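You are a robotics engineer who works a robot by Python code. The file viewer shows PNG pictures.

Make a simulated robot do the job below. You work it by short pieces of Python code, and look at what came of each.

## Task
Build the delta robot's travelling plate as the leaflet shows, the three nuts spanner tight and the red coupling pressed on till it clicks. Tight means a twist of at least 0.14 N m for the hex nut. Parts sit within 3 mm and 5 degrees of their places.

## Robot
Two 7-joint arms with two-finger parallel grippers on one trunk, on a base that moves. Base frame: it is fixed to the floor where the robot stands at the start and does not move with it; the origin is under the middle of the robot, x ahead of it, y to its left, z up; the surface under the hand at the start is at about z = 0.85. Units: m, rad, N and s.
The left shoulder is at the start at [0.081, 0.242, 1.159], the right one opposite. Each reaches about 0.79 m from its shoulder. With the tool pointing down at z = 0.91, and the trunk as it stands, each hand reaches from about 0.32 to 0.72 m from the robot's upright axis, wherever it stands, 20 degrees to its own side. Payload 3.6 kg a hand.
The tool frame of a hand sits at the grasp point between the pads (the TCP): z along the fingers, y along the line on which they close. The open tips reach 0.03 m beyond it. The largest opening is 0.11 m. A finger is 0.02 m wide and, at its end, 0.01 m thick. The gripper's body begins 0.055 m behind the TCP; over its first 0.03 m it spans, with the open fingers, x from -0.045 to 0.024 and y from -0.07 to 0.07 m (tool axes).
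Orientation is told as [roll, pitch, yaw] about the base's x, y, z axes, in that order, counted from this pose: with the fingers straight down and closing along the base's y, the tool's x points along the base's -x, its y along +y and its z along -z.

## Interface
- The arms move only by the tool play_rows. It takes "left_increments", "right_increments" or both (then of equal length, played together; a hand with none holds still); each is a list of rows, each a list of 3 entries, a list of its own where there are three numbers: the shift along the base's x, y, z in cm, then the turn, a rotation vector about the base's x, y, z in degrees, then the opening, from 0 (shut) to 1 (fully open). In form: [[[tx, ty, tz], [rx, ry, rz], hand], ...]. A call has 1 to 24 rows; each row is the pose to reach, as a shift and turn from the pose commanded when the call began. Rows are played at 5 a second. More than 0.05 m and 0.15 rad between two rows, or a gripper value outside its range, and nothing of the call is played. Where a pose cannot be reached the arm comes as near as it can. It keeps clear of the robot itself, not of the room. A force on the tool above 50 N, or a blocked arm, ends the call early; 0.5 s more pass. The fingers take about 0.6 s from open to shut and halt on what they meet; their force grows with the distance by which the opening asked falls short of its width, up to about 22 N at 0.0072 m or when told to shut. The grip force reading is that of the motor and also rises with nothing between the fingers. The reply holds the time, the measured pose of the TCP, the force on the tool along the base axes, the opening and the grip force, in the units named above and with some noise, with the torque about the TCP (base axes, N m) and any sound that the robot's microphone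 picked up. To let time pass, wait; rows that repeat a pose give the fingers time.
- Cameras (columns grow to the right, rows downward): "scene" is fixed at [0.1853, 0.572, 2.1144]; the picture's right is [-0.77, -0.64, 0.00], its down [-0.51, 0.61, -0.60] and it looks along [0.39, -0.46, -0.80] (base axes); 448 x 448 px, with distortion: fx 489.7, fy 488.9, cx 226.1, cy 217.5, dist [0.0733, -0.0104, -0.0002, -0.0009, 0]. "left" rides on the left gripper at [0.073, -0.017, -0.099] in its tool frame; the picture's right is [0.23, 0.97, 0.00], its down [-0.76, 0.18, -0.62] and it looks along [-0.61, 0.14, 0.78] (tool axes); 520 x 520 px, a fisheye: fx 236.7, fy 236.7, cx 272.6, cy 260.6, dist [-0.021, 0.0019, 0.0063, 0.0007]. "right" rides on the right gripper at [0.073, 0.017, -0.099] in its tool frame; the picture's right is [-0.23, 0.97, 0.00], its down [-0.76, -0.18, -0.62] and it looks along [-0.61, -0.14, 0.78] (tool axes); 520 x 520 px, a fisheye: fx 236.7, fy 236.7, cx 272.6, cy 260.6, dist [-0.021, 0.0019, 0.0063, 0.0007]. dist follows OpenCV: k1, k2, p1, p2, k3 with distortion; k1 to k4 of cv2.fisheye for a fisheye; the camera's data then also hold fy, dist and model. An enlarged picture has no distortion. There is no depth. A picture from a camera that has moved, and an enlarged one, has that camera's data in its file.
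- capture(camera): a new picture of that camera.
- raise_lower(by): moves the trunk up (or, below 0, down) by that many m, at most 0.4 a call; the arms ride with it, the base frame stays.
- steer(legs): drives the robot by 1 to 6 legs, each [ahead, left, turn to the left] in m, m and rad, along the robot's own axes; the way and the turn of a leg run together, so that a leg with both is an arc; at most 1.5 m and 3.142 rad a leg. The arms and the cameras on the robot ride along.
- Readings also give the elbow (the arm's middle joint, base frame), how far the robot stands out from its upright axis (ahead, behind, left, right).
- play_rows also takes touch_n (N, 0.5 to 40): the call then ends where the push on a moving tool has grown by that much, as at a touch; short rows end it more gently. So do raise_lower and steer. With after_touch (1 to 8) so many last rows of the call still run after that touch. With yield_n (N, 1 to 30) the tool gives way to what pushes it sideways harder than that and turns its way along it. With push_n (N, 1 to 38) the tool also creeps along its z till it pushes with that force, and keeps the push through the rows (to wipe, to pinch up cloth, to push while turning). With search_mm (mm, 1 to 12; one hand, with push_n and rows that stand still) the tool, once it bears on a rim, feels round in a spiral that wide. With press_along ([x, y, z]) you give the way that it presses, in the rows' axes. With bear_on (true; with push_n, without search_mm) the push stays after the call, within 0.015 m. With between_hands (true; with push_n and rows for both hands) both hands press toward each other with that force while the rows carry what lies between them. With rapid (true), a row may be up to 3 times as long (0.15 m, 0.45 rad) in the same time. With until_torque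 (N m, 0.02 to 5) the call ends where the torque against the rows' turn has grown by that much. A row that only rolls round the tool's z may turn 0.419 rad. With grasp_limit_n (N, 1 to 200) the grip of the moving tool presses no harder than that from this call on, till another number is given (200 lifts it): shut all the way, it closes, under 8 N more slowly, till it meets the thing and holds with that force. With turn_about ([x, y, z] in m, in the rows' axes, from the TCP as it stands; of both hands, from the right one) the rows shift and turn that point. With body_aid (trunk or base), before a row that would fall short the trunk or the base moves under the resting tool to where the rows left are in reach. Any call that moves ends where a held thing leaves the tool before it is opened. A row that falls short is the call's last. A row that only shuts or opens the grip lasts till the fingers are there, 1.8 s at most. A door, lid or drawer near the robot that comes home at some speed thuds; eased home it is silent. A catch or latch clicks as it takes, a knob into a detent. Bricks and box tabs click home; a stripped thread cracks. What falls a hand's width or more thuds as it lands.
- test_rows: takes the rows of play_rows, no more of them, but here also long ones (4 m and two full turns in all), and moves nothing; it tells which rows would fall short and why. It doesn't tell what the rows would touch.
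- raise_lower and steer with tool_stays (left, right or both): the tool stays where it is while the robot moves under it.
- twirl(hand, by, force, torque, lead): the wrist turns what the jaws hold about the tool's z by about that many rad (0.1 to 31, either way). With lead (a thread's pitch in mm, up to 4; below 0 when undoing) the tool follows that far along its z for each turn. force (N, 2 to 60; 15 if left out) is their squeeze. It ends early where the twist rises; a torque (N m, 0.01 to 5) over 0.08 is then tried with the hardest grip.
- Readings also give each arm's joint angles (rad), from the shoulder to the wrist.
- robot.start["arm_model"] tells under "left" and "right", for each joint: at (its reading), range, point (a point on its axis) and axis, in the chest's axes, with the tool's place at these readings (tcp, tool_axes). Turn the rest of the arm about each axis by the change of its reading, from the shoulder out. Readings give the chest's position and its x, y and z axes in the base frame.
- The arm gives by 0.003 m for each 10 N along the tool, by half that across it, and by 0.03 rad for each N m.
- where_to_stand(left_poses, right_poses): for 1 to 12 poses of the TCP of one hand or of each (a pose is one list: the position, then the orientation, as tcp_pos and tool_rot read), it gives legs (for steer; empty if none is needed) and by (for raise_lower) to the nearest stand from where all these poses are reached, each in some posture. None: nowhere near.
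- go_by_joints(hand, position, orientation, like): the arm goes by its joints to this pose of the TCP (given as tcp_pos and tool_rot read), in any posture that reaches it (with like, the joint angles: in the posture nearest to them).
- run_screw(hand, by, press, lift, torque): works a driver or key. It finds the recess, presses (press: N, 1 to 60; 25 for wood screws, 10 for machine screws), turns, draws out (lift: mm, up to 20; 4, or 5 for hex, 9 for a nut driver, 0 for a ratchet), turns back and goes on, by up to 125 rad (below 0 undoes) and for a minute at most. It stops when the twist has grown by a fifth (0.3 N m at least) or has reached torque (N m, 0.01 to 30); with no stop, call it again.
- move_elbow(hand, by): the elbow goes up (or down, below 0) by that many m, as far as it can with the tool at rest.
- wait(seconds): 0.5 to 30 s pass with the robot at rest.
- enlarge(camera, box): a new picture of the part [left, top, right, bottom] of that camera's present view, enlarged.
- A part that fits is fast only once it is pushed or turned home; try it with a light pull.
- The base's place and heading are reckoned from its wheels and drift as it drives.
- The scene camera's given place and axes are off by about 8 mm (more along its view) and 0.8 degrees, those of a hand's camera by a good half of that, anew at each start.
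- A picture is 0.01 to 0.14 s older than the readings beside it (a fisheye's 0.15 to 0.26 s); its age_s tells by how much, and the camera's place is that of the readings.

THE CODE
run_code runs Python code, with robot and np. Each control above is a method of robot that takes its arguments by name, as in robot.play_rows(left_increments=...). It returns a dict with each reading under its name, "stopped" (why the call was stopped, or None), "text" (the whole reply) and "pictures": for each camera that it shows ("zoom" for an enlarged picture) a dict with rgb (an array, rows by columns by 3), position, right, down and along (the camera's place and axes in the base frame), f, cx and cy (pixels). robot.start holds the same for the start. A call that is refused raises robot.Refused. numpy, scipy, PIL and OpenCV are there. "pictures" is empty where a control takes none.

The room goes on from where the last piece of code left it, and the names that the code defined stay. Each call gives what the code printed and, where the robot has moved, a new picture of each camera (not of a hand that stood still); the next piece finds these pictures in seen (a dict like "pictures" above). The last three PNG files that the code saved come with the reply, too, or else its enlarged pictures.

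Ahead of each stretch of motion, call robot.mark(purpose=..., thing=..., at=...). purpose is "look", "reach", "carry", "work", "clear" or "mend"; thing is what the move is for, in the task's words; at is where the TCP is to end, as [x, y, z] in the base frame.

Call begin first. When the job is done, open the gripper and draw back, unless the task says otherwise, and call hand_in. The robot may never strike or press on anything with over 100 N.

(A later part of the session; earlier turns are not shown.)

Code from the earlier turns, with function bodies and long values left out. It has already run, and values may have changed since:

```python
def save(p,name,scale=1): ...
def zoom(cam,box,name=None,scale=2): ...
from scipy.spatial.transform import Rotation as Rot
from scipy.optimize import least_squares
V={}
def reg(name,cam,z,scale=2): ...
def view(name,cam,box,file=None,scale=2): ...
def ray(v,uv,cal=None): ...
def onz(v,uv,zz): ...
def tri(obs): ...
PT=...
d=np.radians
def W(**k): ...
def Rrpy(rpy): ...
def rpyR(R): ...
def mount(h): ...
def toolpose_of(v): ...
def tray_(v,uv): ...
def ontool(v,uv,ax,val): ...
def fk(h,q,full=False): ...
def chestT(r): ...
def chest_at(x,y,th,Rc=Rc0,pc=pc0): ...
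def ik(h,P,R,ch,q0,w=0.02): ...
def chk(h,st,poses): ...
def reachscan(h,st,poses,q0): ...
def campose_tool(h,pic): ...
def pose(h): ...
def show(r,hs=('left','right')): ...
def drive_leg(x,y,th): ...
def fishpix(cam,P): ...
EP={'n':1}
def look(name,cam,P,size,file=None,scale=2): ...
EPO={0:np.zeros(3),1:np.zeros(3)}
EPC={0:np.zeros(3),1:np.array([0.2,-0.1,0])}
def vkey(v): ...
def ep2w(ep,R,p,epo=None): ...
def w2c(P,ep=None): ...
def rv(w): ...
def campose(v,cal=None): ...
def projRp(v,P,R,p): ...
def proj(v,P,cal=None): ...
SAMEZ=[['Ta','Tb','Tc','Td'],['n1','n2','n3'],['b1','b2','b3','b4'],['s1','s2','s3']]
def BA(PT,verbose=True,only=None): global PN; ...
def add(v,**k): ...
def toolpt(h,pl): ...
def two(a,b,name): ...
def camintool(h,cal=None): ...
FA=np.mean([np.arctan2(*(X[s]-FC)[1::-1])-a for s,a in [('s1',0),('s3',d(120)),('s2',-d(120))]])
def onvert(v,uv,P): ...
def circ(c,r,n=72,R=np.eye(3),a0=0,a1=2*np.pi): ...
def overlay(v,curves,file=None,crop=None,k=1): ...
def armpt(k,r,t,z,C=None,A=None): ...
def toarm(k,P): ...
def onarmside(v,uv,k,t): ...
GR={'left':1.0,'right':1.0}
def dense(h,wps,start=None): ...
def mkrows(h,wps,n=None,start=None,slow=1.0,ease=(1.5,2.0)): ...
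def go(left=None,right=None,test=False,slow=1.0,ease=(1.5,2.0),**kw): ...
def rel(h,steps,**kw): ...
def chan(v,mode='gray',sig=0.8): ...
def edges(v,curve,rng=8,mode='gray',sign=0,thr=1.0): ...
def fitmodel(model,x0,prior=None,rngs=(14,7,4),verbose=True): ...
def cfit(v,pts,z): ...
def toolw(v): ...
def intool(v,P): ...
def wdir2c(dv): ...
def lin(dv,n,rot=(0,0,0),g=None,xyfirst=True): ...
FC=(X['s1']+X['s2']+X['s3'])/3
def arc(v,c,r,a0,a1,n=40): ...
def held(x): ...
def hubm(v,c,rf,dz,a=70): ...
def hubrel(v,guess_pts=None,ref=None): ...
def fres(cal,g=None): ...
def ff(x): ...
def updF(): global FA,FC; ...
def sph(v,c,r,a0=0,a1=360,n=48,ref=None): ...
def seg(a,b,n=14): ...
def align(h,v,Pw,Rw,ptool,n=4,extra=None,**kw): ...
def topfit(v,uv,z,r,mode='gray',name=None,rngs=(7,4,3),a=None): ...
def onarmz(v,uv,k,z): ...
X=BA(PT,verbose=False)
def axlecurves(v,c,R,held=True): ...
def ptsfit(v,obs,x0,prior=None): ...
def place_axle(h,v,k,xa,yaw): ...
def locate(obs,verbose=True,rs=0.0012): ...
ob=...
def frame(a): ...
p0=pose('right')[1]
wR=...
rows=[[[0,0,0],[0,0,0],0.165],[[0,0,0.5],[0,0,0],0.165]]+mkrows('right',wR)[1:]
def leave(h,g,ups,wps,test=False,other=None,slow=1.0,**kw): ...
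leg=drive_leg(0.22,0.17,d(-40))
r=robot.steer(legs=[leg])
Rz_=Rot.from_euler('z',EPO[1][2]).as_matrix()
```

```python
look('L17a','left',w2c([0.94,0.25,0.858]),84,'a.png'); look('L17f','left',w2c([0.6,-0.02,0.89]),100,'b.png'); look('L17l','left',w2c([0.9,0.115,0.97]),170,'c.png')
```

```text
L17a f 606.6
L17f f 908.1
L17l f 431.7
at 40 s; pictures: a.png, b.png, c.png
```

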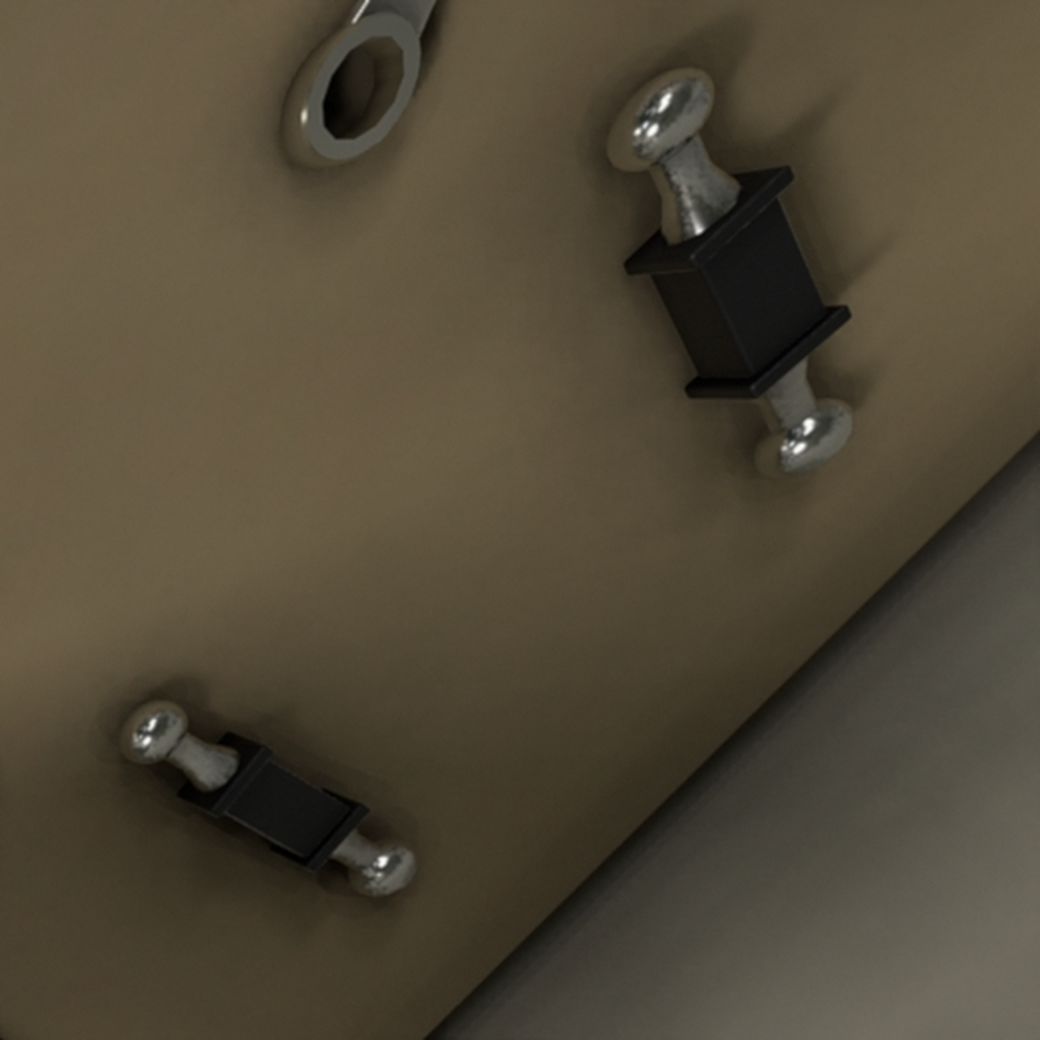

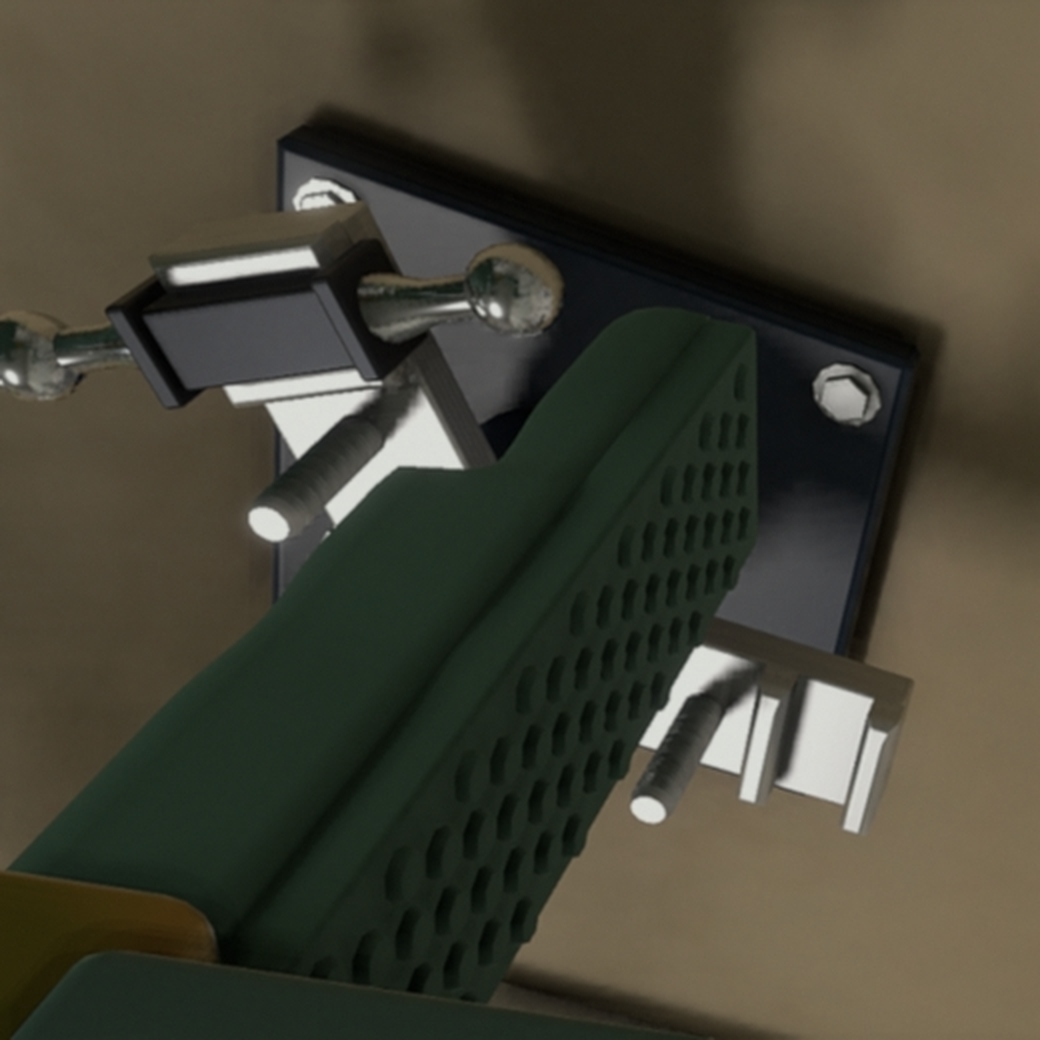

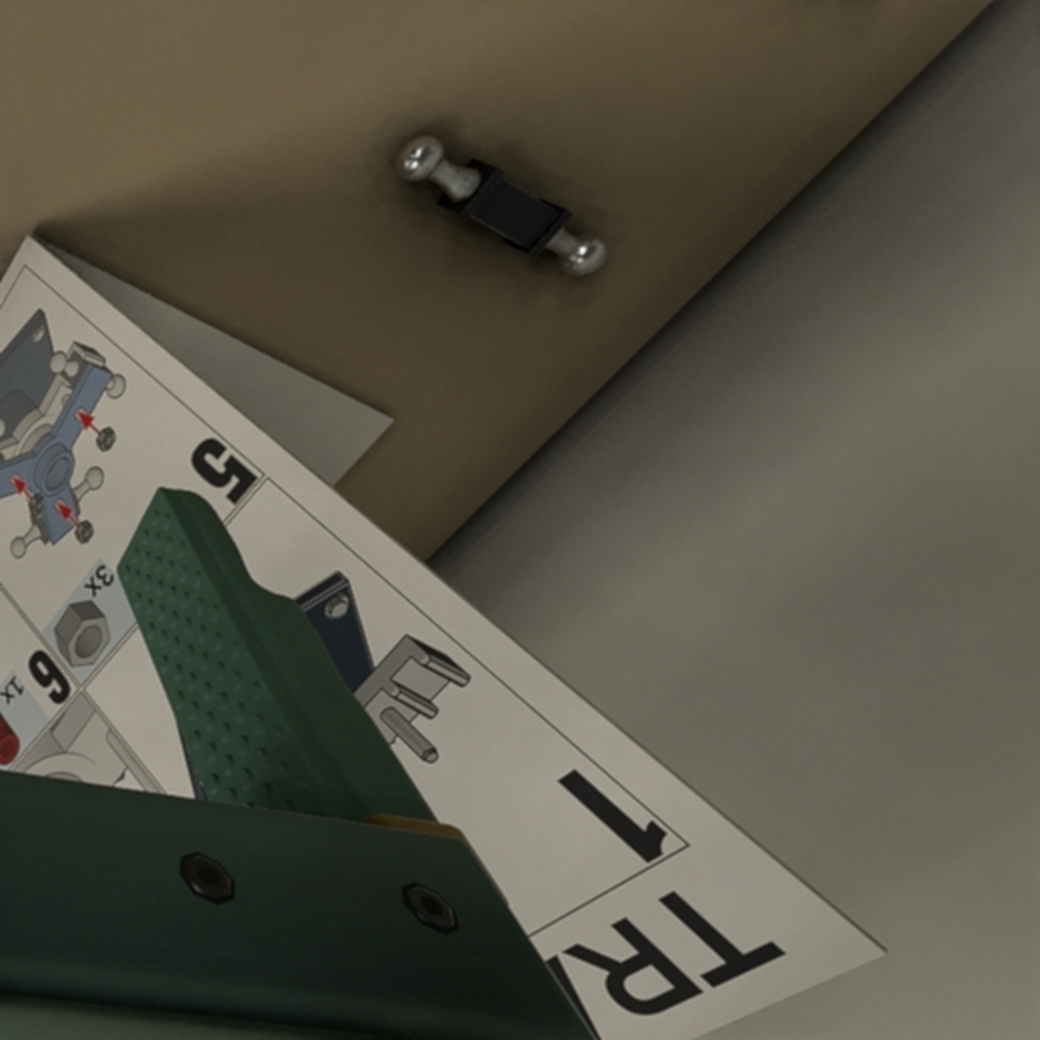

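```python
add('L17a',A1b=(660,120),A1a=(803,438),A2b=(153,733),A2a=(382,869),ring=(363,87)); add('Sl',A2a=(393,106),A2b=(524,233),Lb=(575,8))
add('L17f',s3=(269,523),s1=(649,808),b4=(843,400)); add('L17l',Ltop=(887,951),Lb=(394,420)); add('Sall',Ltop=(250,389))
add('R16p',h3=(298,374),h1=(762,431),h2=(481,768),c3a=(76,319),c3b=(174,168),c2a=(384,921),c2b=(535,937),c1b=(931,268),hubtop=(516,557)); add('R16n',n1=(572,299),n2=(606,585),n3=(588,823),shaft=(911,76),Tc=(160,699))
SAMEZ.append(['A1a','A1b','A2a','A2b','A3a','A3b'])
X=BA(PT,only=['A1a','A1b','A2a','A2b','ring','Ltop','Lb','s1','s3','b4','shaft','hubtop','h1','h2','h3','Tc','n1']); updF()
def axle_goal(a,b):
    c=w2c((X[a]+X[b])/2); return c,np.degrees(np.arctan2(*(X[a]-X[b])[1::-1])-EPO[EP['n']][2])
A2,y2=axle_goal('A2a','A2b'); print(A2,y2)
wL=[([0.83,0.225,1.05],[0,0,-40],0.4),([A2[0]-0.01,A2[1]+0.01,0.97],[0,0,y2],0.3),([A2[0],A2[1],0.925],[0,0,y2],0.3)]
go(left=wL,test=True)
for x in mkrows('left',wL): print(np.round(np.array(x[0])/100+pose('left')[1],3),np.round(x[1],1),round(x[2],2))
```

```text
scene [-4.6  3.2  5.1] [ 0.12 -0.42  0.48] sd [2.7 2.6 2.6] [0.1  0.11 0.12]
left [ 1.   0.1 -7.3] [0.05 0.04 0.32] sd [0.3 0.3 0.2] [0.1  0.09 0.07]
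right [-0.9  1.9 -2.1] [-0.04  0.27 -0.17] sd [0.2 0.2 0.2] [0.07 0.07 0.06]
epoch 1 [-2.2 -2.1] 0.68
epoch 2 [-4.4 -3.8] -0.53
('left', 0.0) [-1.   0.4 -0.5] [-0.03  0.    0.08]
('left', 3.2) [-1.6 -0.1  0.3] [-0.01  0.02 -0.03]
('left', 5.7) [ 0.4 -1.4  1.5] [-0.04 -0.    0.34]
('left', 40.3) [-0.2  0.1  0.6] [ 0.02 -0.06 -0.32]
('right', 0.0) [-1.3 -2.6  0.8] [ 0.22 -0.04  0.43]
('right', 3.2) [-0.3 -0.6  1.9] [-0.03  0.03 -0.06]
('right', 5.7) [ 2.1 -0.7  0.1] [-0.02 -0.01 -0.03]
('right', 11.0) [-0.3  1.   1.5] [-0.05  0.02  0.02]
('right', 29.3) [-0.4  0.7 -0. ] [ 0.05 -0.01 -0.01]
('right', 37.4) [ 0.2  1.  -0.1] [ 0.02 -0.   -0.03]
Tc [ 0.4684 -0.1932  0.8588] [('L1', [-3, 1])]
n1 [ 0.5791 -0.2227  0.8669] [('R0', [0, 2]), ('L1', [-1, 3]), ('L4f', [2, 0])]
h1 [ 0.6385 -0.3949  0.8728] [('L1', [1, -2])]
h2 [ 0.5647 -0.3962  0.8831] []
h3 [ 0.6    -0.3313  0.8724] [('L1', [-2, 0])]
hubtop [ 0.6023 -0.3734  0.8866] []
shaft [ 0.6555 -0.2517  0.9312] [('St', [2, -2]), ('R0', [2, 0]), ('R3n', [0, -2])]
b4 [0.6279 0.0096 0.8623] [('R6f', [-2, 0])]
s3 [0.5568 0.0018 0.9422] [('Sf', [0, -2]), ('R1', [-2, 0]), ('L0', [1, -2]), ('R13f', [0, 2]), ('R6f', [0, -2])]
ring [0.8618 0.3111 0.862 ] [('Sl', [-6, 2])]
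A1a [0.9978 0.2999 0.8663] [('Sl', [3, 0]), ('R2', [4, -1])]
A1b [0.919  0.3258 0.8663] [('Sl', [2, -2]), ('R2', [5, -1])]
s1 [ 0.6194 -0.0386  0.9422] []
A2b [0.9033 0.2029 0.8658] [('Sl', [-2, 0])]
A2a [0.9862 0.1962 0.8665] [('Sl', [0, 2])]
Lb [0.9276 0.1311 0.9186] [('Sl', [16, 0]), ('L17l', [12, 0])]
Ltop [0.9298 0.1198 1.1174] [('Sall', [-2, 1])]
[ 0.5765 -0.0364  0.9422] -2.8561192508529794
[0.9488 0.2101 0.8661] -4.102622994955901
14 every row is in reach
[0.726 0.144 1.098] [ 0.  -0.   2.5] 0.95
[0.742 0.164 1.092] [ 0.1 -0.1  9.2] 0.83
[0.76  0.184 1.085] [ 0.1 -0.1 16.4] 0.7
[0.779 0.202 1.077] [ 0.1 -0.1 23.7] 0.59
[0.798 0.215 1.067] [ 0.2 -0.1 31. ] 0.5
[0.818 0.224 1.057] [ 0.2 -0.1 38.3] 0.43
[0.838 0.225 1.046] [ 0.2 -0.1 45.6] 0.39
[0.858 0.225 1.035] [ 0.2 -0.1 52.9] 0.36
[0.878 0.224 1.023] [ 0.2 -0.1 60.1] 0.34
[0.899 0.223 1.009] [ 0.3 -0.1 67.4] 0.32
[0.922 0.222 0.992] [ 0.3 -0.1 74.7] 0.31
[0.942 0.219 0.961] [ 0.3 -0.1 78.7] 0.3
[0.948 0.213 0.934] [ 0.3 -0.1 78.7] 0.3
[0.949 0.21  0.925] [ 0.3 -0.1 78.7] 0.3
at 40 s; pictures: scene
```

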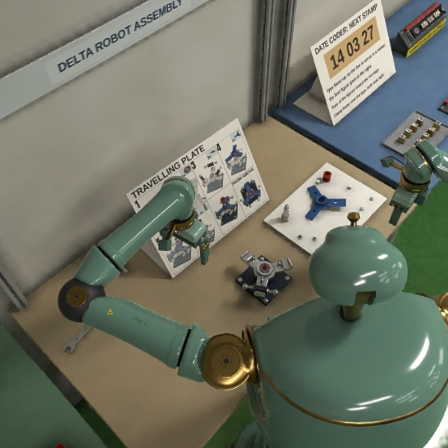

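```python
print(onz('Sl',(575,8),0.852),onz('L17l',(394,420),0.852),onz('Sl',(872,291),0.852),onz('L17l',(32,235),0.852))
print(onz('L17l',(420,159),0.8585),onz('L17a',(153,733),0.8585),onz('L17l',(583,256),0.8585),onz('L17a',(382,869),0.8585))
for v in ['L17a','L17f','L17l']: print({k:w for k,w in V[v]['z'].items() if k!='rgb'})
del PT['Lb']
X=BA(PT,only=['A1a','A1b','A2a','A2b','ring','Ltop','s1','s3','b4','shaft','hubtop','h1','h2','h3','Tc','n1']); updF()
print(onz('Sl',(575,8),0.852),onz('L17l',(394,420),0.852),onz('Sl',(872,291),0.852),onz('L17l',(32,235),0.852))
```

```text
[0.9741 0.1105 0.852 ] [0.9783 0.1125 0.852 ] [0.7859 0.1292 0.852 ] [0.7883 0.1308 0.852 ]
[0.9085 0.2031 0.8585] [0.9082 0.203  0.8585] [0.9935 0.1962 0.8585] [0.9931 0.1962 0.8585]
{'position': array([0.6939, 0.2065, 1.1984]), 'right': array([ 0.9373,  0.3483, -0.0042]), 'down': array([ 0.2747, -0.7317,  0.6238]), 'along': array([ 0.2142, -0.5859, -0.7816]), 'f': 606.6, 'cx': -320.0, 'cy': 671.9, 'age_s': 0.236}
{'position': array([0.6939, 0.2065, 1.1984]), 'right': array([ 0.9373,  0.3483, -0.0042]), 'down': array([ 0.2747, -0.7317,  0.6238]), 'along': array([ 0.2142, -0.5859, -0.7816]), 'f': 908.1, 'cx': 721.6, 'cy': 412.4, 'age_s': 0.236}
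{'position': array([0.6939, 0.2065, 1.1984]), 'right': array([ 0.9373,  0.3483, -0.0042]), 'down': array([ 0.2747, -0.7317,  0.6238]), 'along': array([ 0.2142, -0.5859, -0.7816]), 'f': 431.7, 'cx': -72.7, 'cy': 296.8, 'age_s': 0.236}
scene [-3.6 -5.   1.9] [-0.13 -0.45  0.83] sd [2.3 2.4 2.3] [0.09 0.09 0.08]
left [ 0.9  0.2 -7.2] [0.09 0.07 0.4 ] sd [0.3 0.3 0.2] [0.09 0.08 0.06]
right [-0.3  2.  -2. ] [ 0.    0.05 -0.14] sd [0.2 0.2 0.2] [0.07 0.06 0.05]
epoch 1 [-1.1 -1.5] 0.42
epoch 2 [-1.3  0.3] -1.35
('left', 0.0) [ 0.  -0.3 -0. ] [-0.01 -0.01 -0.03]
('left', 3.2) [-1.2 -0.4 -0.3] [-0.    0.02 -0.04]
('left', 5.7) [ 0.9 -0.9  1.5] [-0.04 -0.01  0.28]
('left', 40.3) [-0.   0.  -0.5] [ 0.03 -0.02 -0.  ]
('right', 0.0) [-0.2  0.3 -0.1] [0.07 0.02 0.04]
('right', 3.2) [-0.7 -0.2  0.8] [-0.02  0.01 -0.05]
('right', 5.7) [ 1.2 -0.5 -0.5] [-0.01 -0.01 -0.02]
('right', 11.0) [-0.2  0.8  0.9] [-0.04  0.01  0.03]
('right', 29.3) [ 0.1  0.6 -0.6] [ 0.02 -0.01 -0.  ]
('right', 37.4) [-0.1  0.6 -0.9] [-0.   -0.01 -0.03]
Tc [ 0.4689 -0.1933  0.8582] [('L1', [-2, 1])]
n1 [ 0.5794 -0.2236  0.866 ] [('R0', [0, 2]), ('L1', [0, 3])]
h1 [ 0.6378 -0.3963  0.8718] [('L1', [1, -2])]
h2 [ 0.5639 -0.397   0.8822] []
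h3 [ 0.5996 -0.3324  0.8715] [('L1', [-2, 0])]
hubtop [ 0.6016 -0.3745  0.8857] [('St', [2, -1])]
shaft [ 0.6557 -0.2533  0.9302] [('St', [2, -1]), ('R3n', [-1, -2])]
b4 [0.6299 0.008  0.861 ] [('L17f', [0, -2])]
s3 [0.5588 0.0005 0.9411] []
ring [0.8685 0.3081 0.8571] [('Sl', [-3, 2]), ('R2', [1, 2])]
A1a [1.0092 0.2966 0.8578] []
A1b [0.9291 0.3237 0.8578] []
s1 [ 0.6211 -0.0404  0.9411] []
A2b [0.9118 0.1984 0.8578] []
A2a [0.9967 0.1907 0.8578] []
Ltop [0.9354 0.1137 1.1153] []
[ 0.5782 -0.0379  0.9411] -3.2633390232510653
[0.9779 0.1083 0.852 ] [0.9804 0.1075 0.852 ] [0.7891 0.1279 0.852 ] [0.7911 0.1275 0.852 ]
at 40 s; pictures: none, as the robot has not moved
```

```python
A2,y2=axle_goal('A2a','A2b'); print(A2,y2,w2c(X['Ltop']))
wL=[([0.82,0.245,1.05],[0,0,-40],0.4),([A2[0]-0.008,A2[1]+0.012,0.97],[0,0,y2],0.3),([A2[0],A2[1],0.925],[0,0,y2],0.3)]
go(left=wL,test=True)
robot.mark(purpose='reach',thing='ball axle',at=[A2[0],A2[1],0.891])
r=go(left=wL,slow=1.15)
look('L18a','left',[A2[0],A2[1],0.858],135,'a.png'); look('L18s','left',w2c([0.862,0.33,0.855]),100,'b.png')
```

```text
[0.9547 0.2116 0.8578] -3.7879634023589785 [0.9378 0.1303 1.1153]
14 every row is in reach
t 44.5 stopped: None
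left [0.9548, 0.2101, 0.9256] [-0.23  0.29 -3.9 ] F [-0.1, 0.1, -0.2] T [-0.02, -0.04, 0.0] gap 0.0332 0.1 q [1.724, 1.031, -1.707, 1.166, 2.154, -1.719, 1.253]
  > left joints allow a turn about the tool's z of: [4.363, -1.745]
L18a f 793.3
L18s f 291.8
at 44 s; pictures: scene, left, a.png, b.png
```

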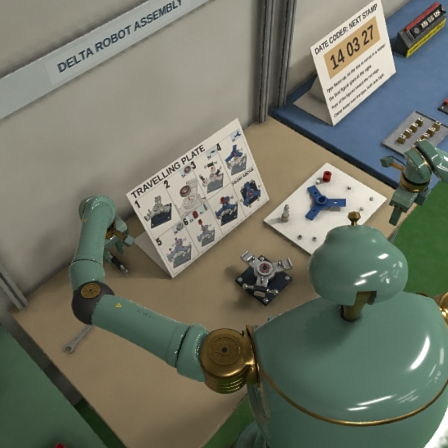

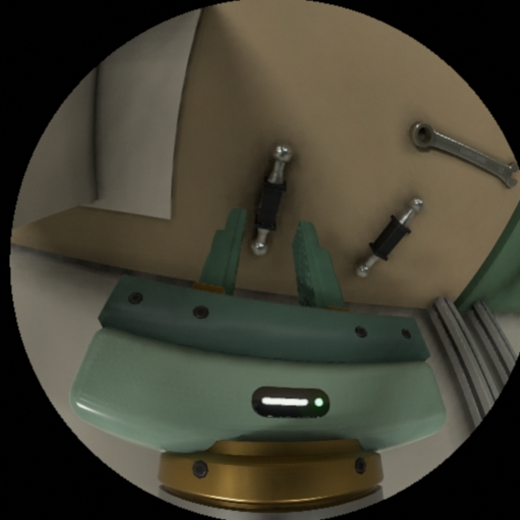

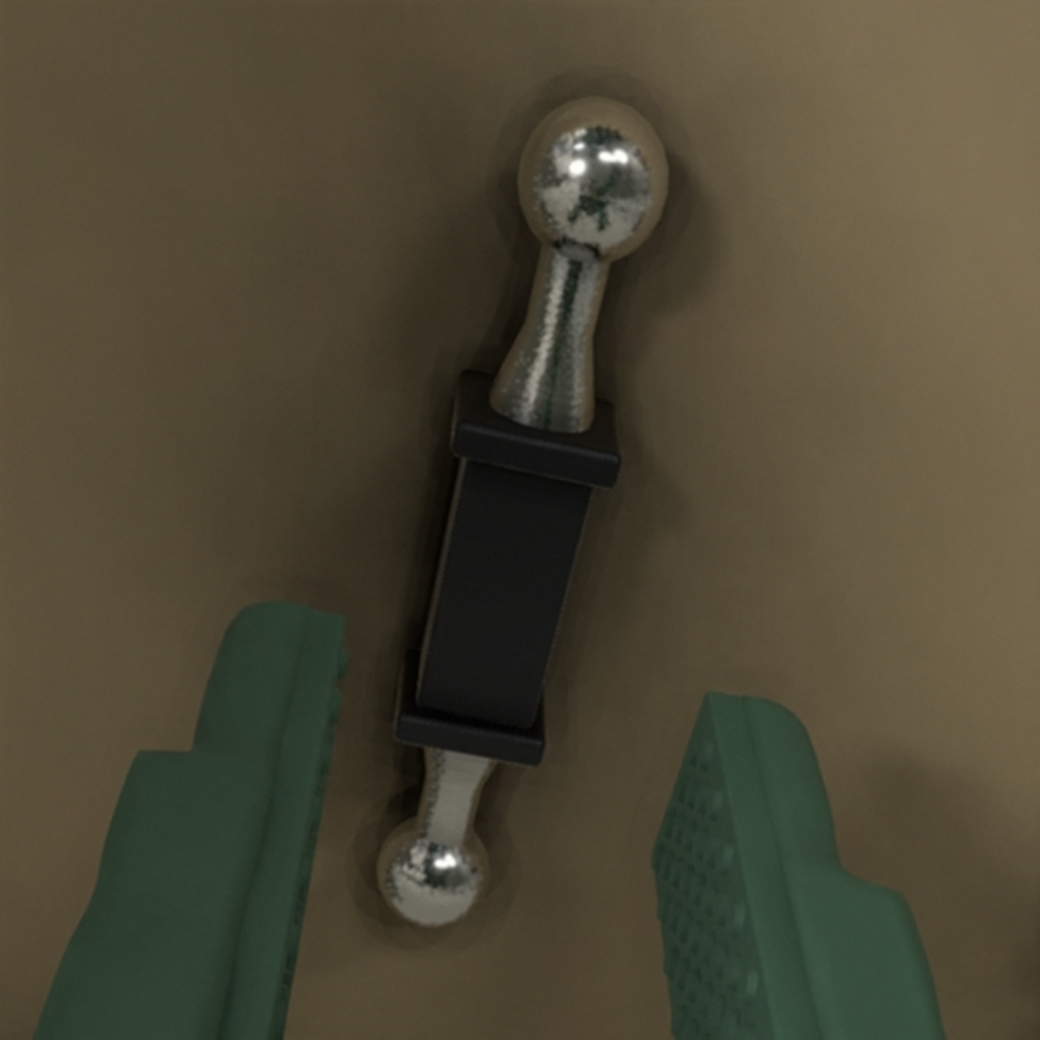

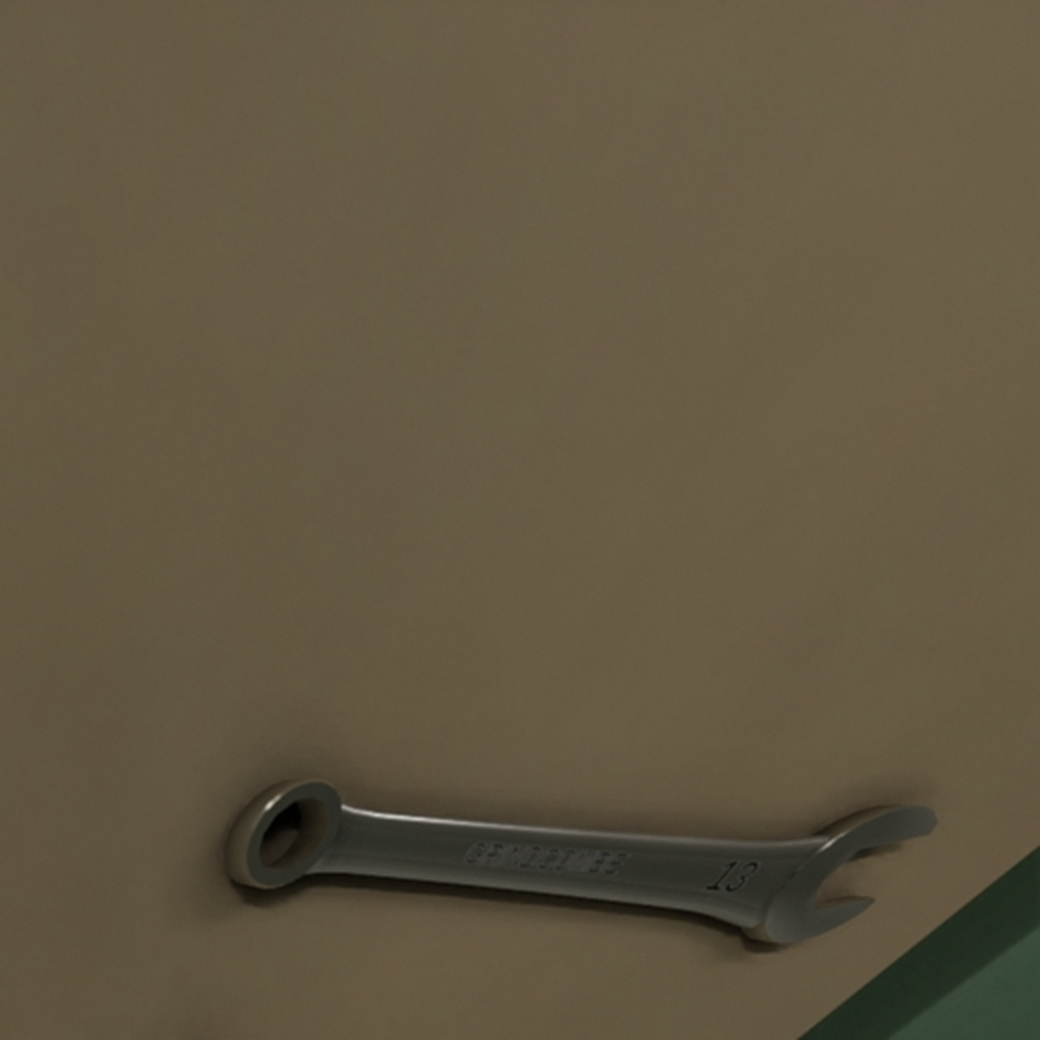

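```python
def lyingfit(v,near,far,fl,x0=(0,0,0.066,0)):
    Rt,pt=toolw(v); Q=[[.0425,0,0],[-.0425,0,0]]+[q for q,_ in fl]; U=np.array([near,far]+[u_ for _,u_ in fl],float); y0=rpyR(Rt)[2]
    def P(x): return pt+Rt@x[:3], Rrpy([0,0,y0+x[3]])
    def f(x):
        c,R=P(x); return (proj(v,c+np.array(Q)@R.T)-U).ravel()/1.5
    s=least_squares(f,x0,x_scale=.001,loss='soft_l1'); c,R=P(s.x); print('in tool',np.round(s.x[:3]*1000,1),np.degrees(s.x[3]),'world',c,'res',np.round(s.fun,1)); return c,R
fo,fi,fh=.0187,.0157,.0084
cA,RA=lyingfit('L18a',(593,183),(432,871),[([fi,-fh,-fh],(452,455)),([fi,fh,-fh],(613,488)),([fo,fh,-fh],(621,459)),([-fo,-fh,-fh],(396,741)),([-fo,fh,-fh],(540,766))])
overlay('L18a',axlecurves('L18a',cA,RA),'b.png',crop=(330,60,730,960))
dv,rot=align('left','L18a',cA,RA,[0,0,0.0318])
```

```text
in tool [ 1.2 -1.1 64.9] 0.2817998802126722 world [0.9519 0.1934 0.8597] res [ 0.4 -2.4  0.8  2.   1.5 -0.2 -1.   0.7 -1.5  1.7  0.8 -1.6 -1.5 -0.3]
shift [-0.0016 -0.0011 -0.0331] turn [ 0.1334 -0.247   0.2815]
at 44 s; pictures: b.png
```

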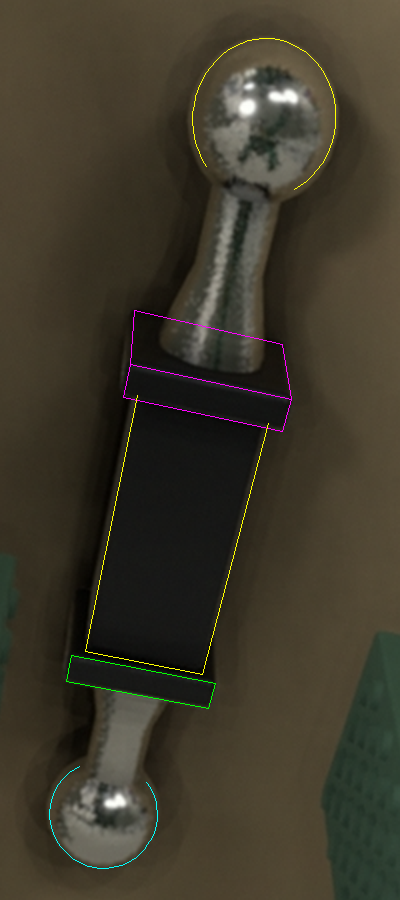

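```python
dv=dv+[0.0003,0,-0.0007]
r=rel('left',lin(dv,4,rot)+[(dv,rot,None),(dv,rot,0.0)])
look('L19a','left',toolpt('left',[0,0,0.03]),170,'a.png')
```

```text
t 46.0 stopped: None
left [0.9534, 0.2093, 0.8924] [ 0.23  0.   -3.27] F [0.0, 0.5, -0.2] T [-0.03, -0.01, 0.01] gap 0.0135 22.3 q [1.655, 1.016, -1.705, 1.15, 2.1, -1.632, 1.229]
  > left joints allow a turn about the tool's z of: [4.363, -1.92]
L19a f 623.1
at 46 s; pictures: scene, left, a.png
```

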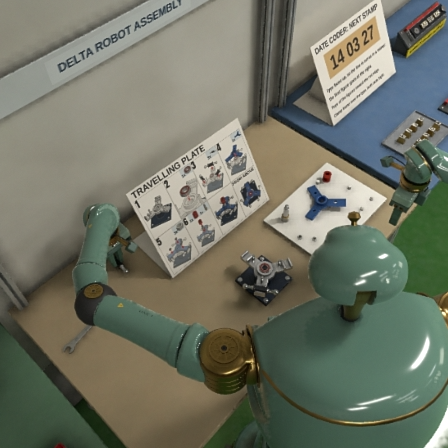

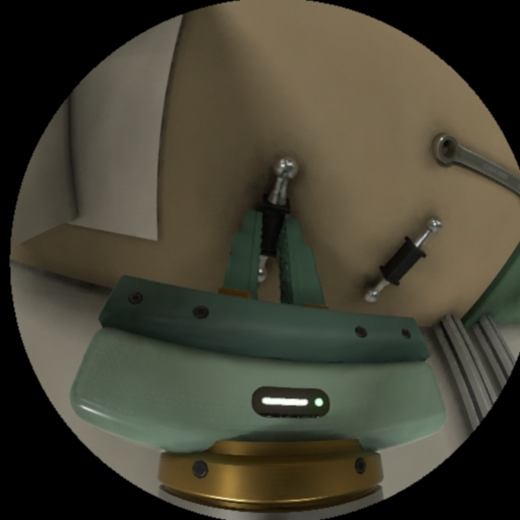

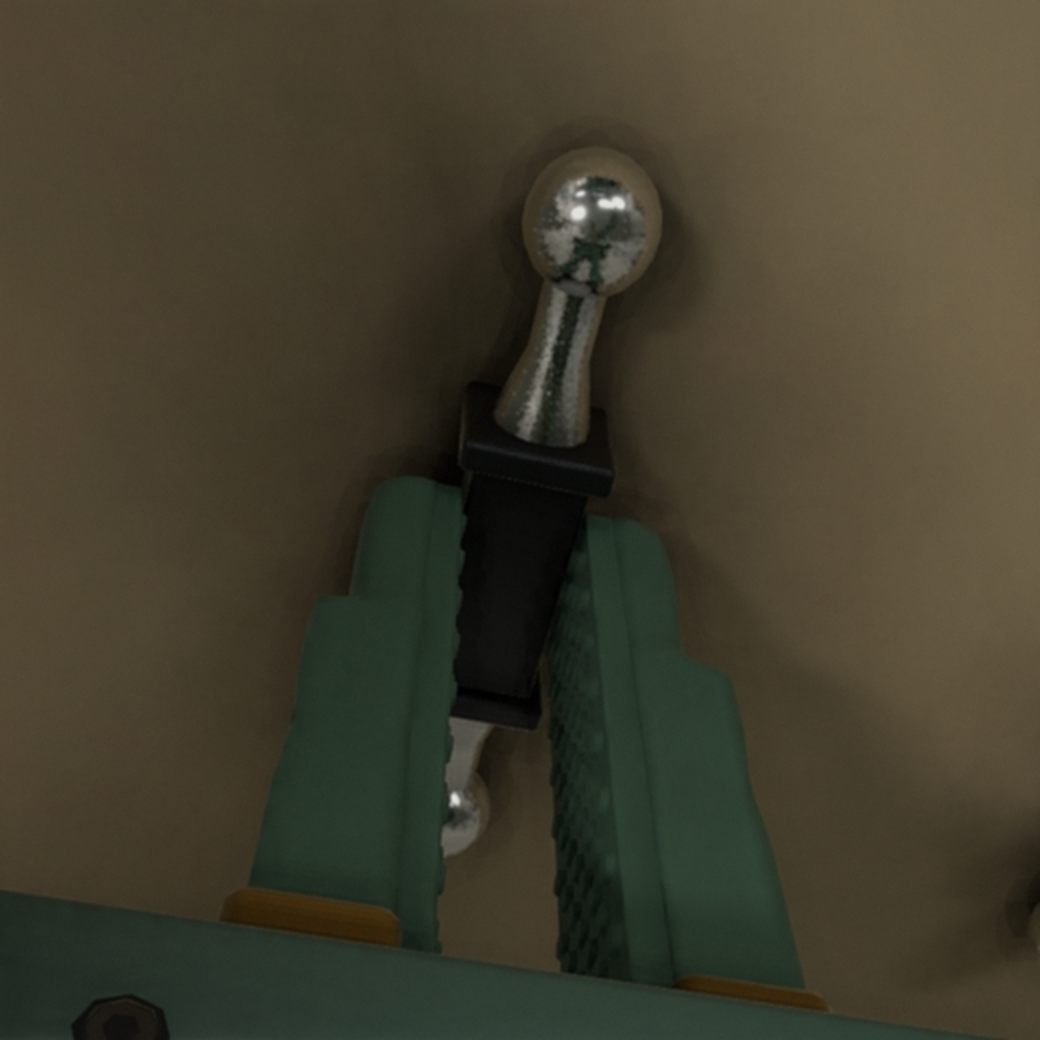

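```python
G2=w2c(armpt(2,0.066,0,0.915)); yg=np.degrees(FA-EPO[2][2])+240-270; p0=pose('left')[1]; print(G2,yg)
wL=[([p0[0],p0[1]+0.002,0.925],[0,0,-3.3],None),([0.84,0.235,0.99],[0,0,-8],None),([0.68,0.13,1.03],[0,0,-20],None),([G2[0]+0.015,G2[1]+0.025,1.015],[0,0,yg],None),([G2[0],G2[1],0.978],[0,0,yg],None)]
go(left=wL,test=True)
robot.mark(purpose='carry',thing='ball axle',at=[G2[0],G2[1],0.947])
r=go(left=wL)
look('L20a','left',toolpt('left',[0,0.0,0.045]),180,'a.png'); look('L20f','left',w2c([FC[0],FC[1],0.925]),150,'b.png')
```

```text
[ 0.5494 -0.0856  0.915 ] -31.914718554600825
18 every row is in reach
t 50.0 stopped: None
left [0.5504, -0.0859, 0.9756] [ -0.23   0.06 -31.74] F [0.0, -1.0, -2.3] T [-0.02, 0.02, 0.01] gap 0.0135 22.2 q [1.894, 0.243, -1.705, 1.834, 2.217, -1.724, 2.211]
  > left joints allow a turn about the tool's z of: [5.76, -1.571]
L20a f 565.4
L20f f 614.5
at 50 s; pictures: scene, left, a.png, b.png
```

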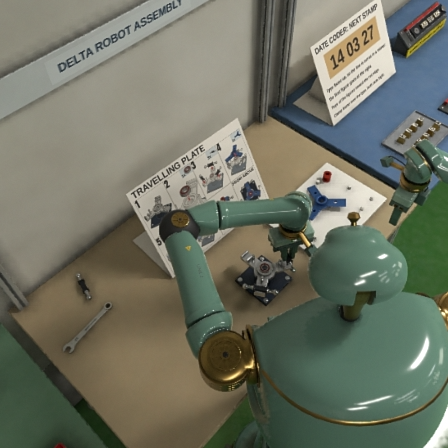

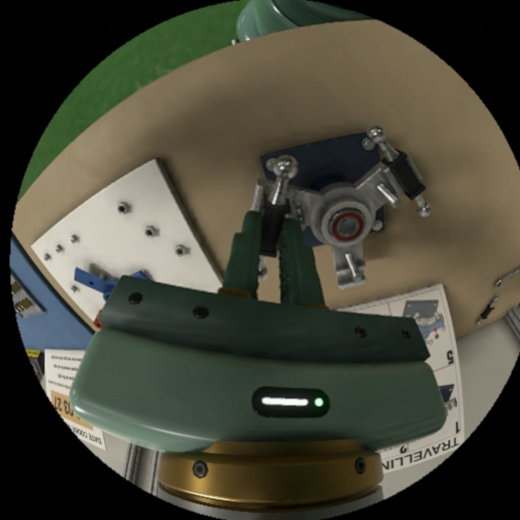

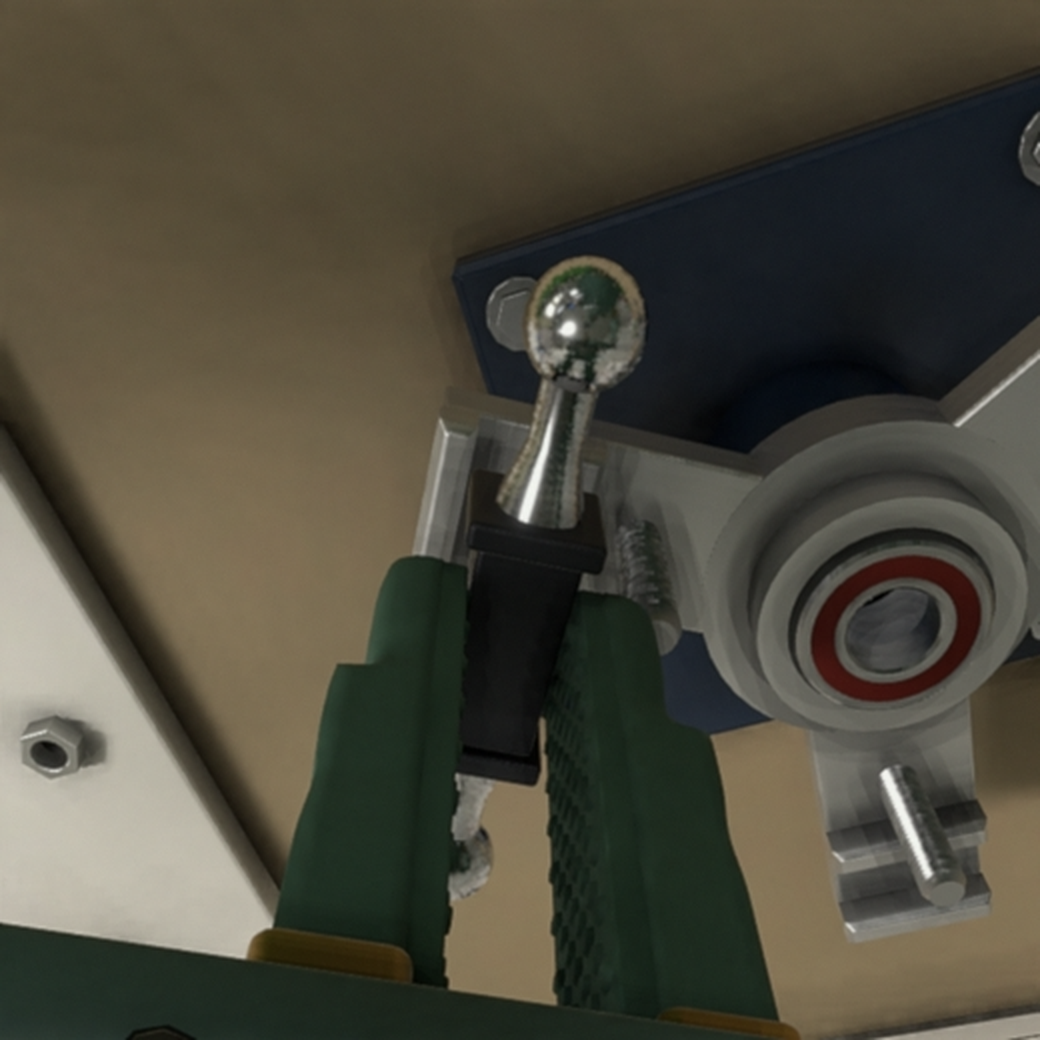

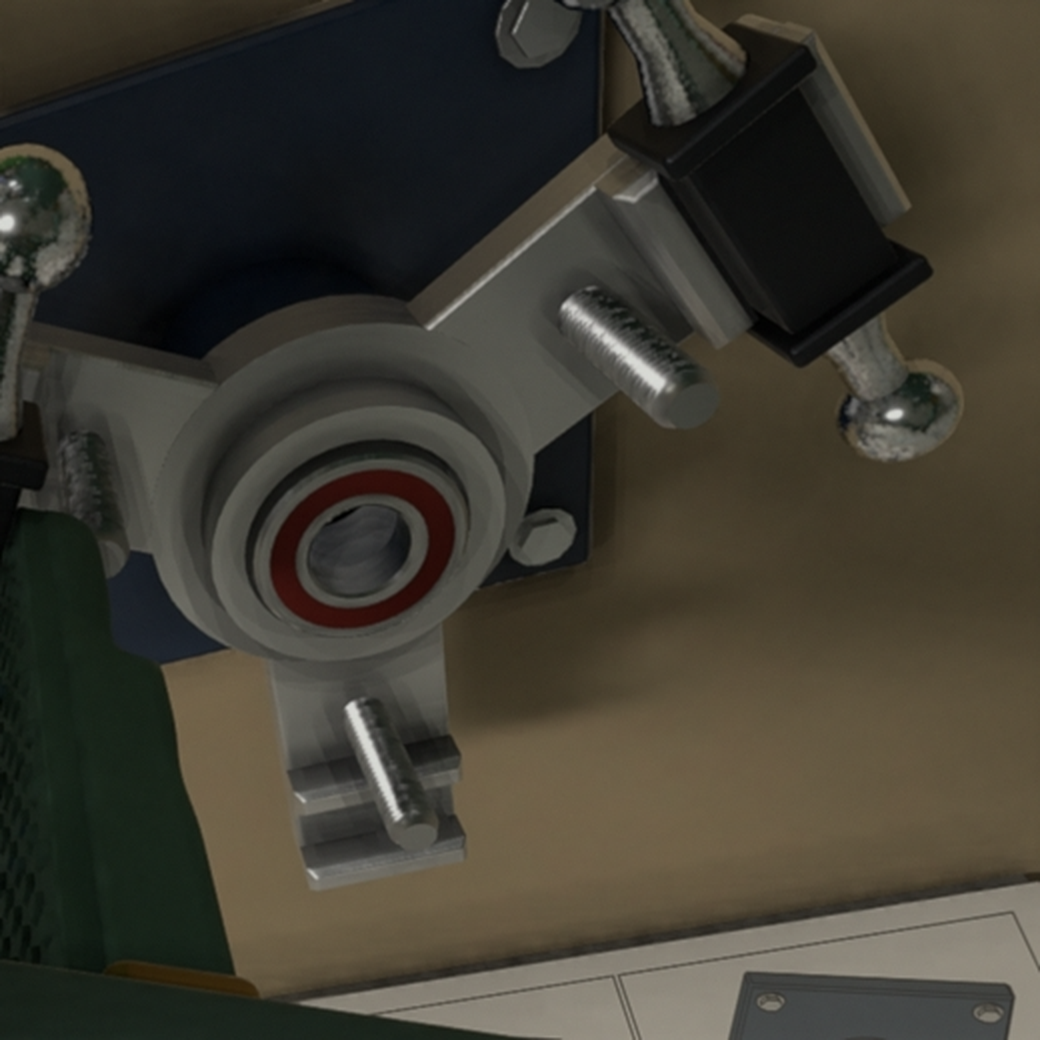

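```python
v='L20f'
add(v,s3=topfit(v,(689,406),0.941,0.003,rngs=(4,3)),s1=topfit(v,(418,837),0.941,0.003,rngs=(4,3)),bearin=topfit(v,(362,550),0.9214,0.0138,'logred'),b4=(548,543)); add('L20a',n1=(47,752))
add('R14f',s1=ob[0][2],s2=ob[1][2],bearin=ob[3][2],b4=(96,187),n1=(892,713),n2=(826,849),n3=(748,962))
add('S16',bearin=topfit('S16',(512,440),0.9214,0.0138,'logred'),s1=(385,307),s2=(679,362),s3=(483,552))
X=BA(PT,only=['s1','s2','s3','b4','bearin','n1']); updF()
Rt,pt=toolw('L20a')
xs=fitmodel(lambda x:[('L20a',sph('L20a',pt+Rt@x,0.007,-140,140,ref=Rt[:,0]),'gray',0)],[0.0425,0,0.0315],prior=lambda x:(x[2:]-0.0315)/0.001,rngs=(12,6,3)); ub=proj('L20a',pt+Rt@xs)[0]; print(ub)
xa=ptsfit('L20a',[([.0425,0,0],ub),([fi,-fh,-fh],(470,549)),([fi,fh,-fh],(601,574)),([fo,fh,-fh],(606,550)),([-fo,fh,-fh],(535,786)),([fo,-fh,fh],(473,470)),([fo,fh,fh],(597,495))],[0,0,0.032,0,0,0],prior=lambda x:x[3:]/[0.005,0.005,0.005])
def ribs(k): return [np.array([armpt(k,r_,-0.0148,0.916),armpt(k,r_,0.0148,0.916)]) for r_ in (0.0527,0.0588,0.0732,0.079)]+[np.array([armpt(k,0.027,t_,0.909),armpt(k,0.079,t_,0.909)]) for t_ in (-0.0148,0.0148)]
overlay('L20a',axlecurves('L20a',pt+Rt@xa[:3],Rt@rv(xa[3:]))+ribs(2),'a.png',crop=(380,240,800,920),k=2)
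print(toarm(2,pt+Rt@xa[:3]),np.degrees(rpyR(Rt)),np.degrees(FA)+240-270)
```

```text
fit [ 0.5558 -0.0036  0.003 ] n [30] med res 0.98
fit [ 0.6168 -0.0432  0.0032] n [34] med res 0.52
fit [ 0.5754 -0.0404  0.0133] n [36] med res 0.19
fit [ 0.5787 -0.0389  0.0137] n [36] med res 0.02
scene [-3.9 -5.   1.3] [-0.12 -0.45  0.82] sd [2.1 2.2 2.2] [0.08 0.08 0.07]
left [ 0.9  0.1 -7.3] [0.03 0.06 0.38] sd [0.2 0.3 0.2] [0.09 0.07 0.06]
right [-0.4  2.  -1.9] [-0.02  0.07 -0.14] sd [0.2 0.2 0.2] [0.06 0.06 0.05]
epoch 1 [-0.6 -1.3] 0.42
epoch 2 [-0.5  1.5] -1.31
('left', 0.0) [-0.1 -0.2 -0.2] [ 0.   -0.   -0.03]
('left', 3.2) [-1.7 -0.5 -0.2] [-0.    0.02 -0.04]
('left', 5.7) [ 0.8 -1.1  1.2] [-0.02 -0.    0.25]
('left', 40.3) [-0.3 -1.  -0.5] [ 0.02 -0.02 -0.03]
('left', 50.0) [0.3 1.  3.2] [-0.03 -0.    0.03]
('right', 0.0) [-0.1  0.2 -0.1] [0.07 0.03 0.04]
('right', 3.2) [-1.  -0.4  0.8] [-0.02  0.01 -0.06]
('right', 5.7) [ 1.  -0.8 -0.6] [-0.02 -0.01 -0.02]
('right', 11.0) [-0.3  0.7  1. ] [-0.03  0.01  0.04]
('right', 29.3) [-0.1  0.5 -0.6] [ 0.06 -0.02 -0.02]
('right', 31.4) [ 1.4  1.2 -1.4] [-0.02  0.01  0.04]
('right', 37.4) [-0.2  0.5 -1. ] [-0.   -0.01 -0.03]
n1 [ 0.5796 -0.2237  0.8657] [('R0', [0, 2]), ('L1', [0, 2]), ('L4f', [2, 0])]
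b4 [0.6302 0.0082 0.861 ] [('L17f', [0, -2]), ('L20f', [-2, -1])]
s3 [0.559  0.0005 0.9409] [('L0', [1, -2]), ('L3f', [-2, 1]), ('L20f', [2, -1])]
s1 [ 0.6214 -0.0403  0.941 ] []
s2 [ 0.5548 -0.0737  0.941 ] [('S16', [-2, -1])]
bearin [ 0.5784 -0.0378  0.9222] [('S16', [-1, 2])]
[ 0.5784 -0.0378  0.941 ] -3.275958154643443
fit [0.0412 0.0002 0.0365] n [48] med res 0.56
[585.7592 320.9547]
in tool [-0.05 -0.27 31.87] [ 0.31 -0.02 -0.12] res [ 0.2 -0.4 -1.4 -1.3 -1.  -0.2  0.   1.5  0.7 -0.2  1.5  0.   0.1  0.7  1.1 -0.1 -0.4]
[0.0648 0.0001 0.9476] [ -0.2617   0.0625 -33.1621] -33.27595815464343
at 50 s; pictures: a.png
```

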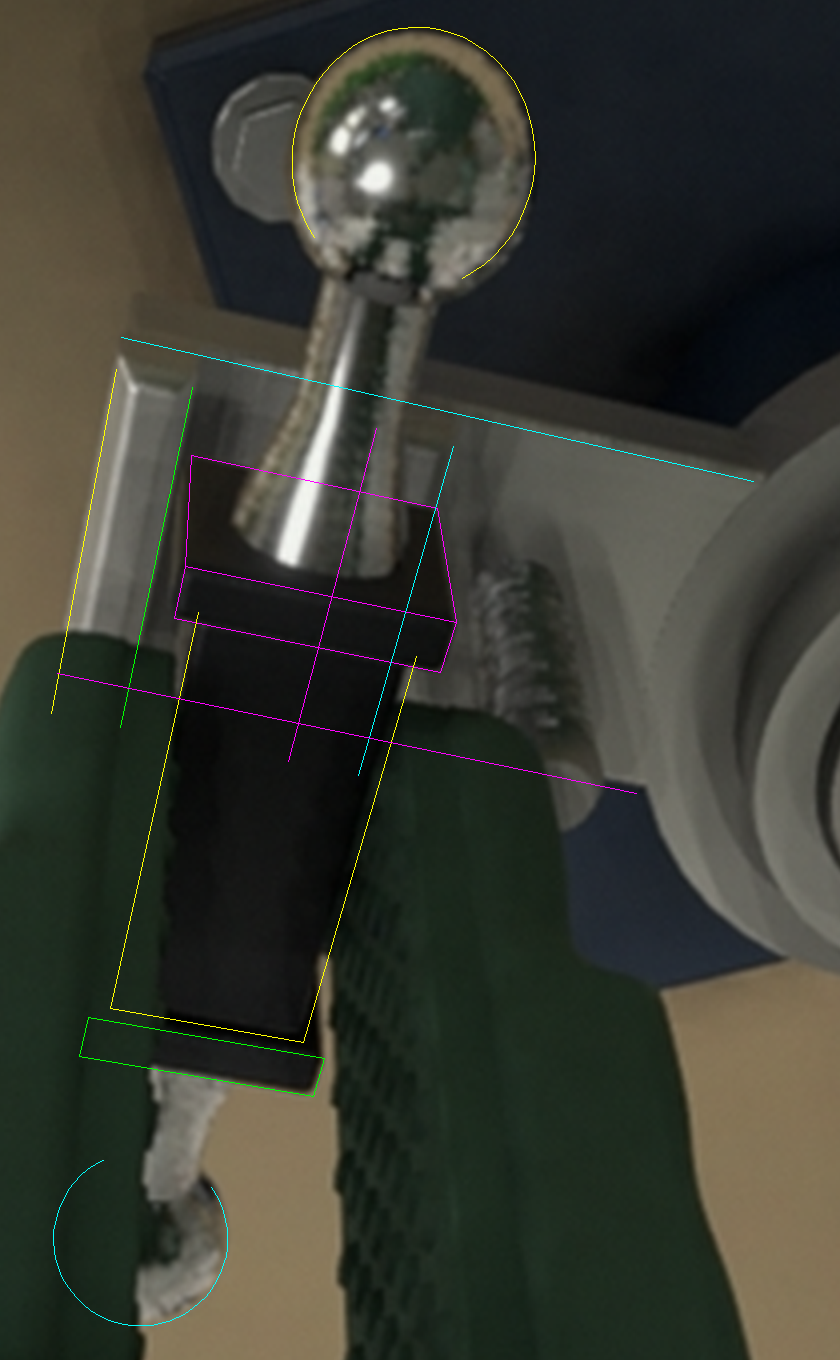

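```python
def place_axle(h,v,k,xa,yaw):
    Rt,pt=toolw(v); cur=pt+Rt@xa[:3]; tgt=armpt(k,0.066,0,0.9158); dv=wdir2c(tgt-cur); dy=(yaw-np.degrees(rpyR(Rt)[2])+180)%360-180
    rot=np.array([0,0,dy]); print('shift',dv,'turn',rot)
    zs=np.array([0.003,0.008,0.013,0.0175,0.021,0.0235,0.026,0.028,0.030,0.0315]); zs=zs+(-dv[2]-0.030)*np.minimum(1,np.arange(1,11)/4)
    st=[([dv[0]*min(1,(i+1)/2),dv[1]*min(1,(i+1)/2),-z_],rot*min(1,(i+1)/2),None) for i,z_ in enumerate(zs)]
    return rel(h,st,touch_n=7)
r=place_axle('left','L20a',2,xa,np.degrees(FA)+240-270)
look('L21a','left',toolpt('left',[0,0.015,0.03]),190,'a.png'); look('S21','scene',armpt(2,0.05,0,0.92),50,'b.png')
```

```text
shift [-0.0008 -0.001  -0.0318] turn [ 0.      0.     -0.1139]
t 51.8 stopped: stopped in row 6 (left hand): the force on the tool changed by as much as was asked; the commanded pose now lies on the row's line, as far along as the tool got
left [0.5483, -0.0867, 0.9586] [ -0.34   0.06 -31.86] F [-0.2, 0.8, -0.1] T [0.05, 0.06, -0.01] gap 0.0135 21.5 q [1.857, 0.236, -1.723, 1.831, 2.166, -1.7, 2.206]
  > left joints allow a turn about the tool's z of: [5.76, -1.571]
  > stopped in row 6 (left hand): the force on the tool changed by as much as was asked; the commanded pose now lies on the row's line, as far along as the tool got
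L21a f 536.7
S21 f 4385.4
at 52 s; pictures: scene, left, a.png, b.png
```

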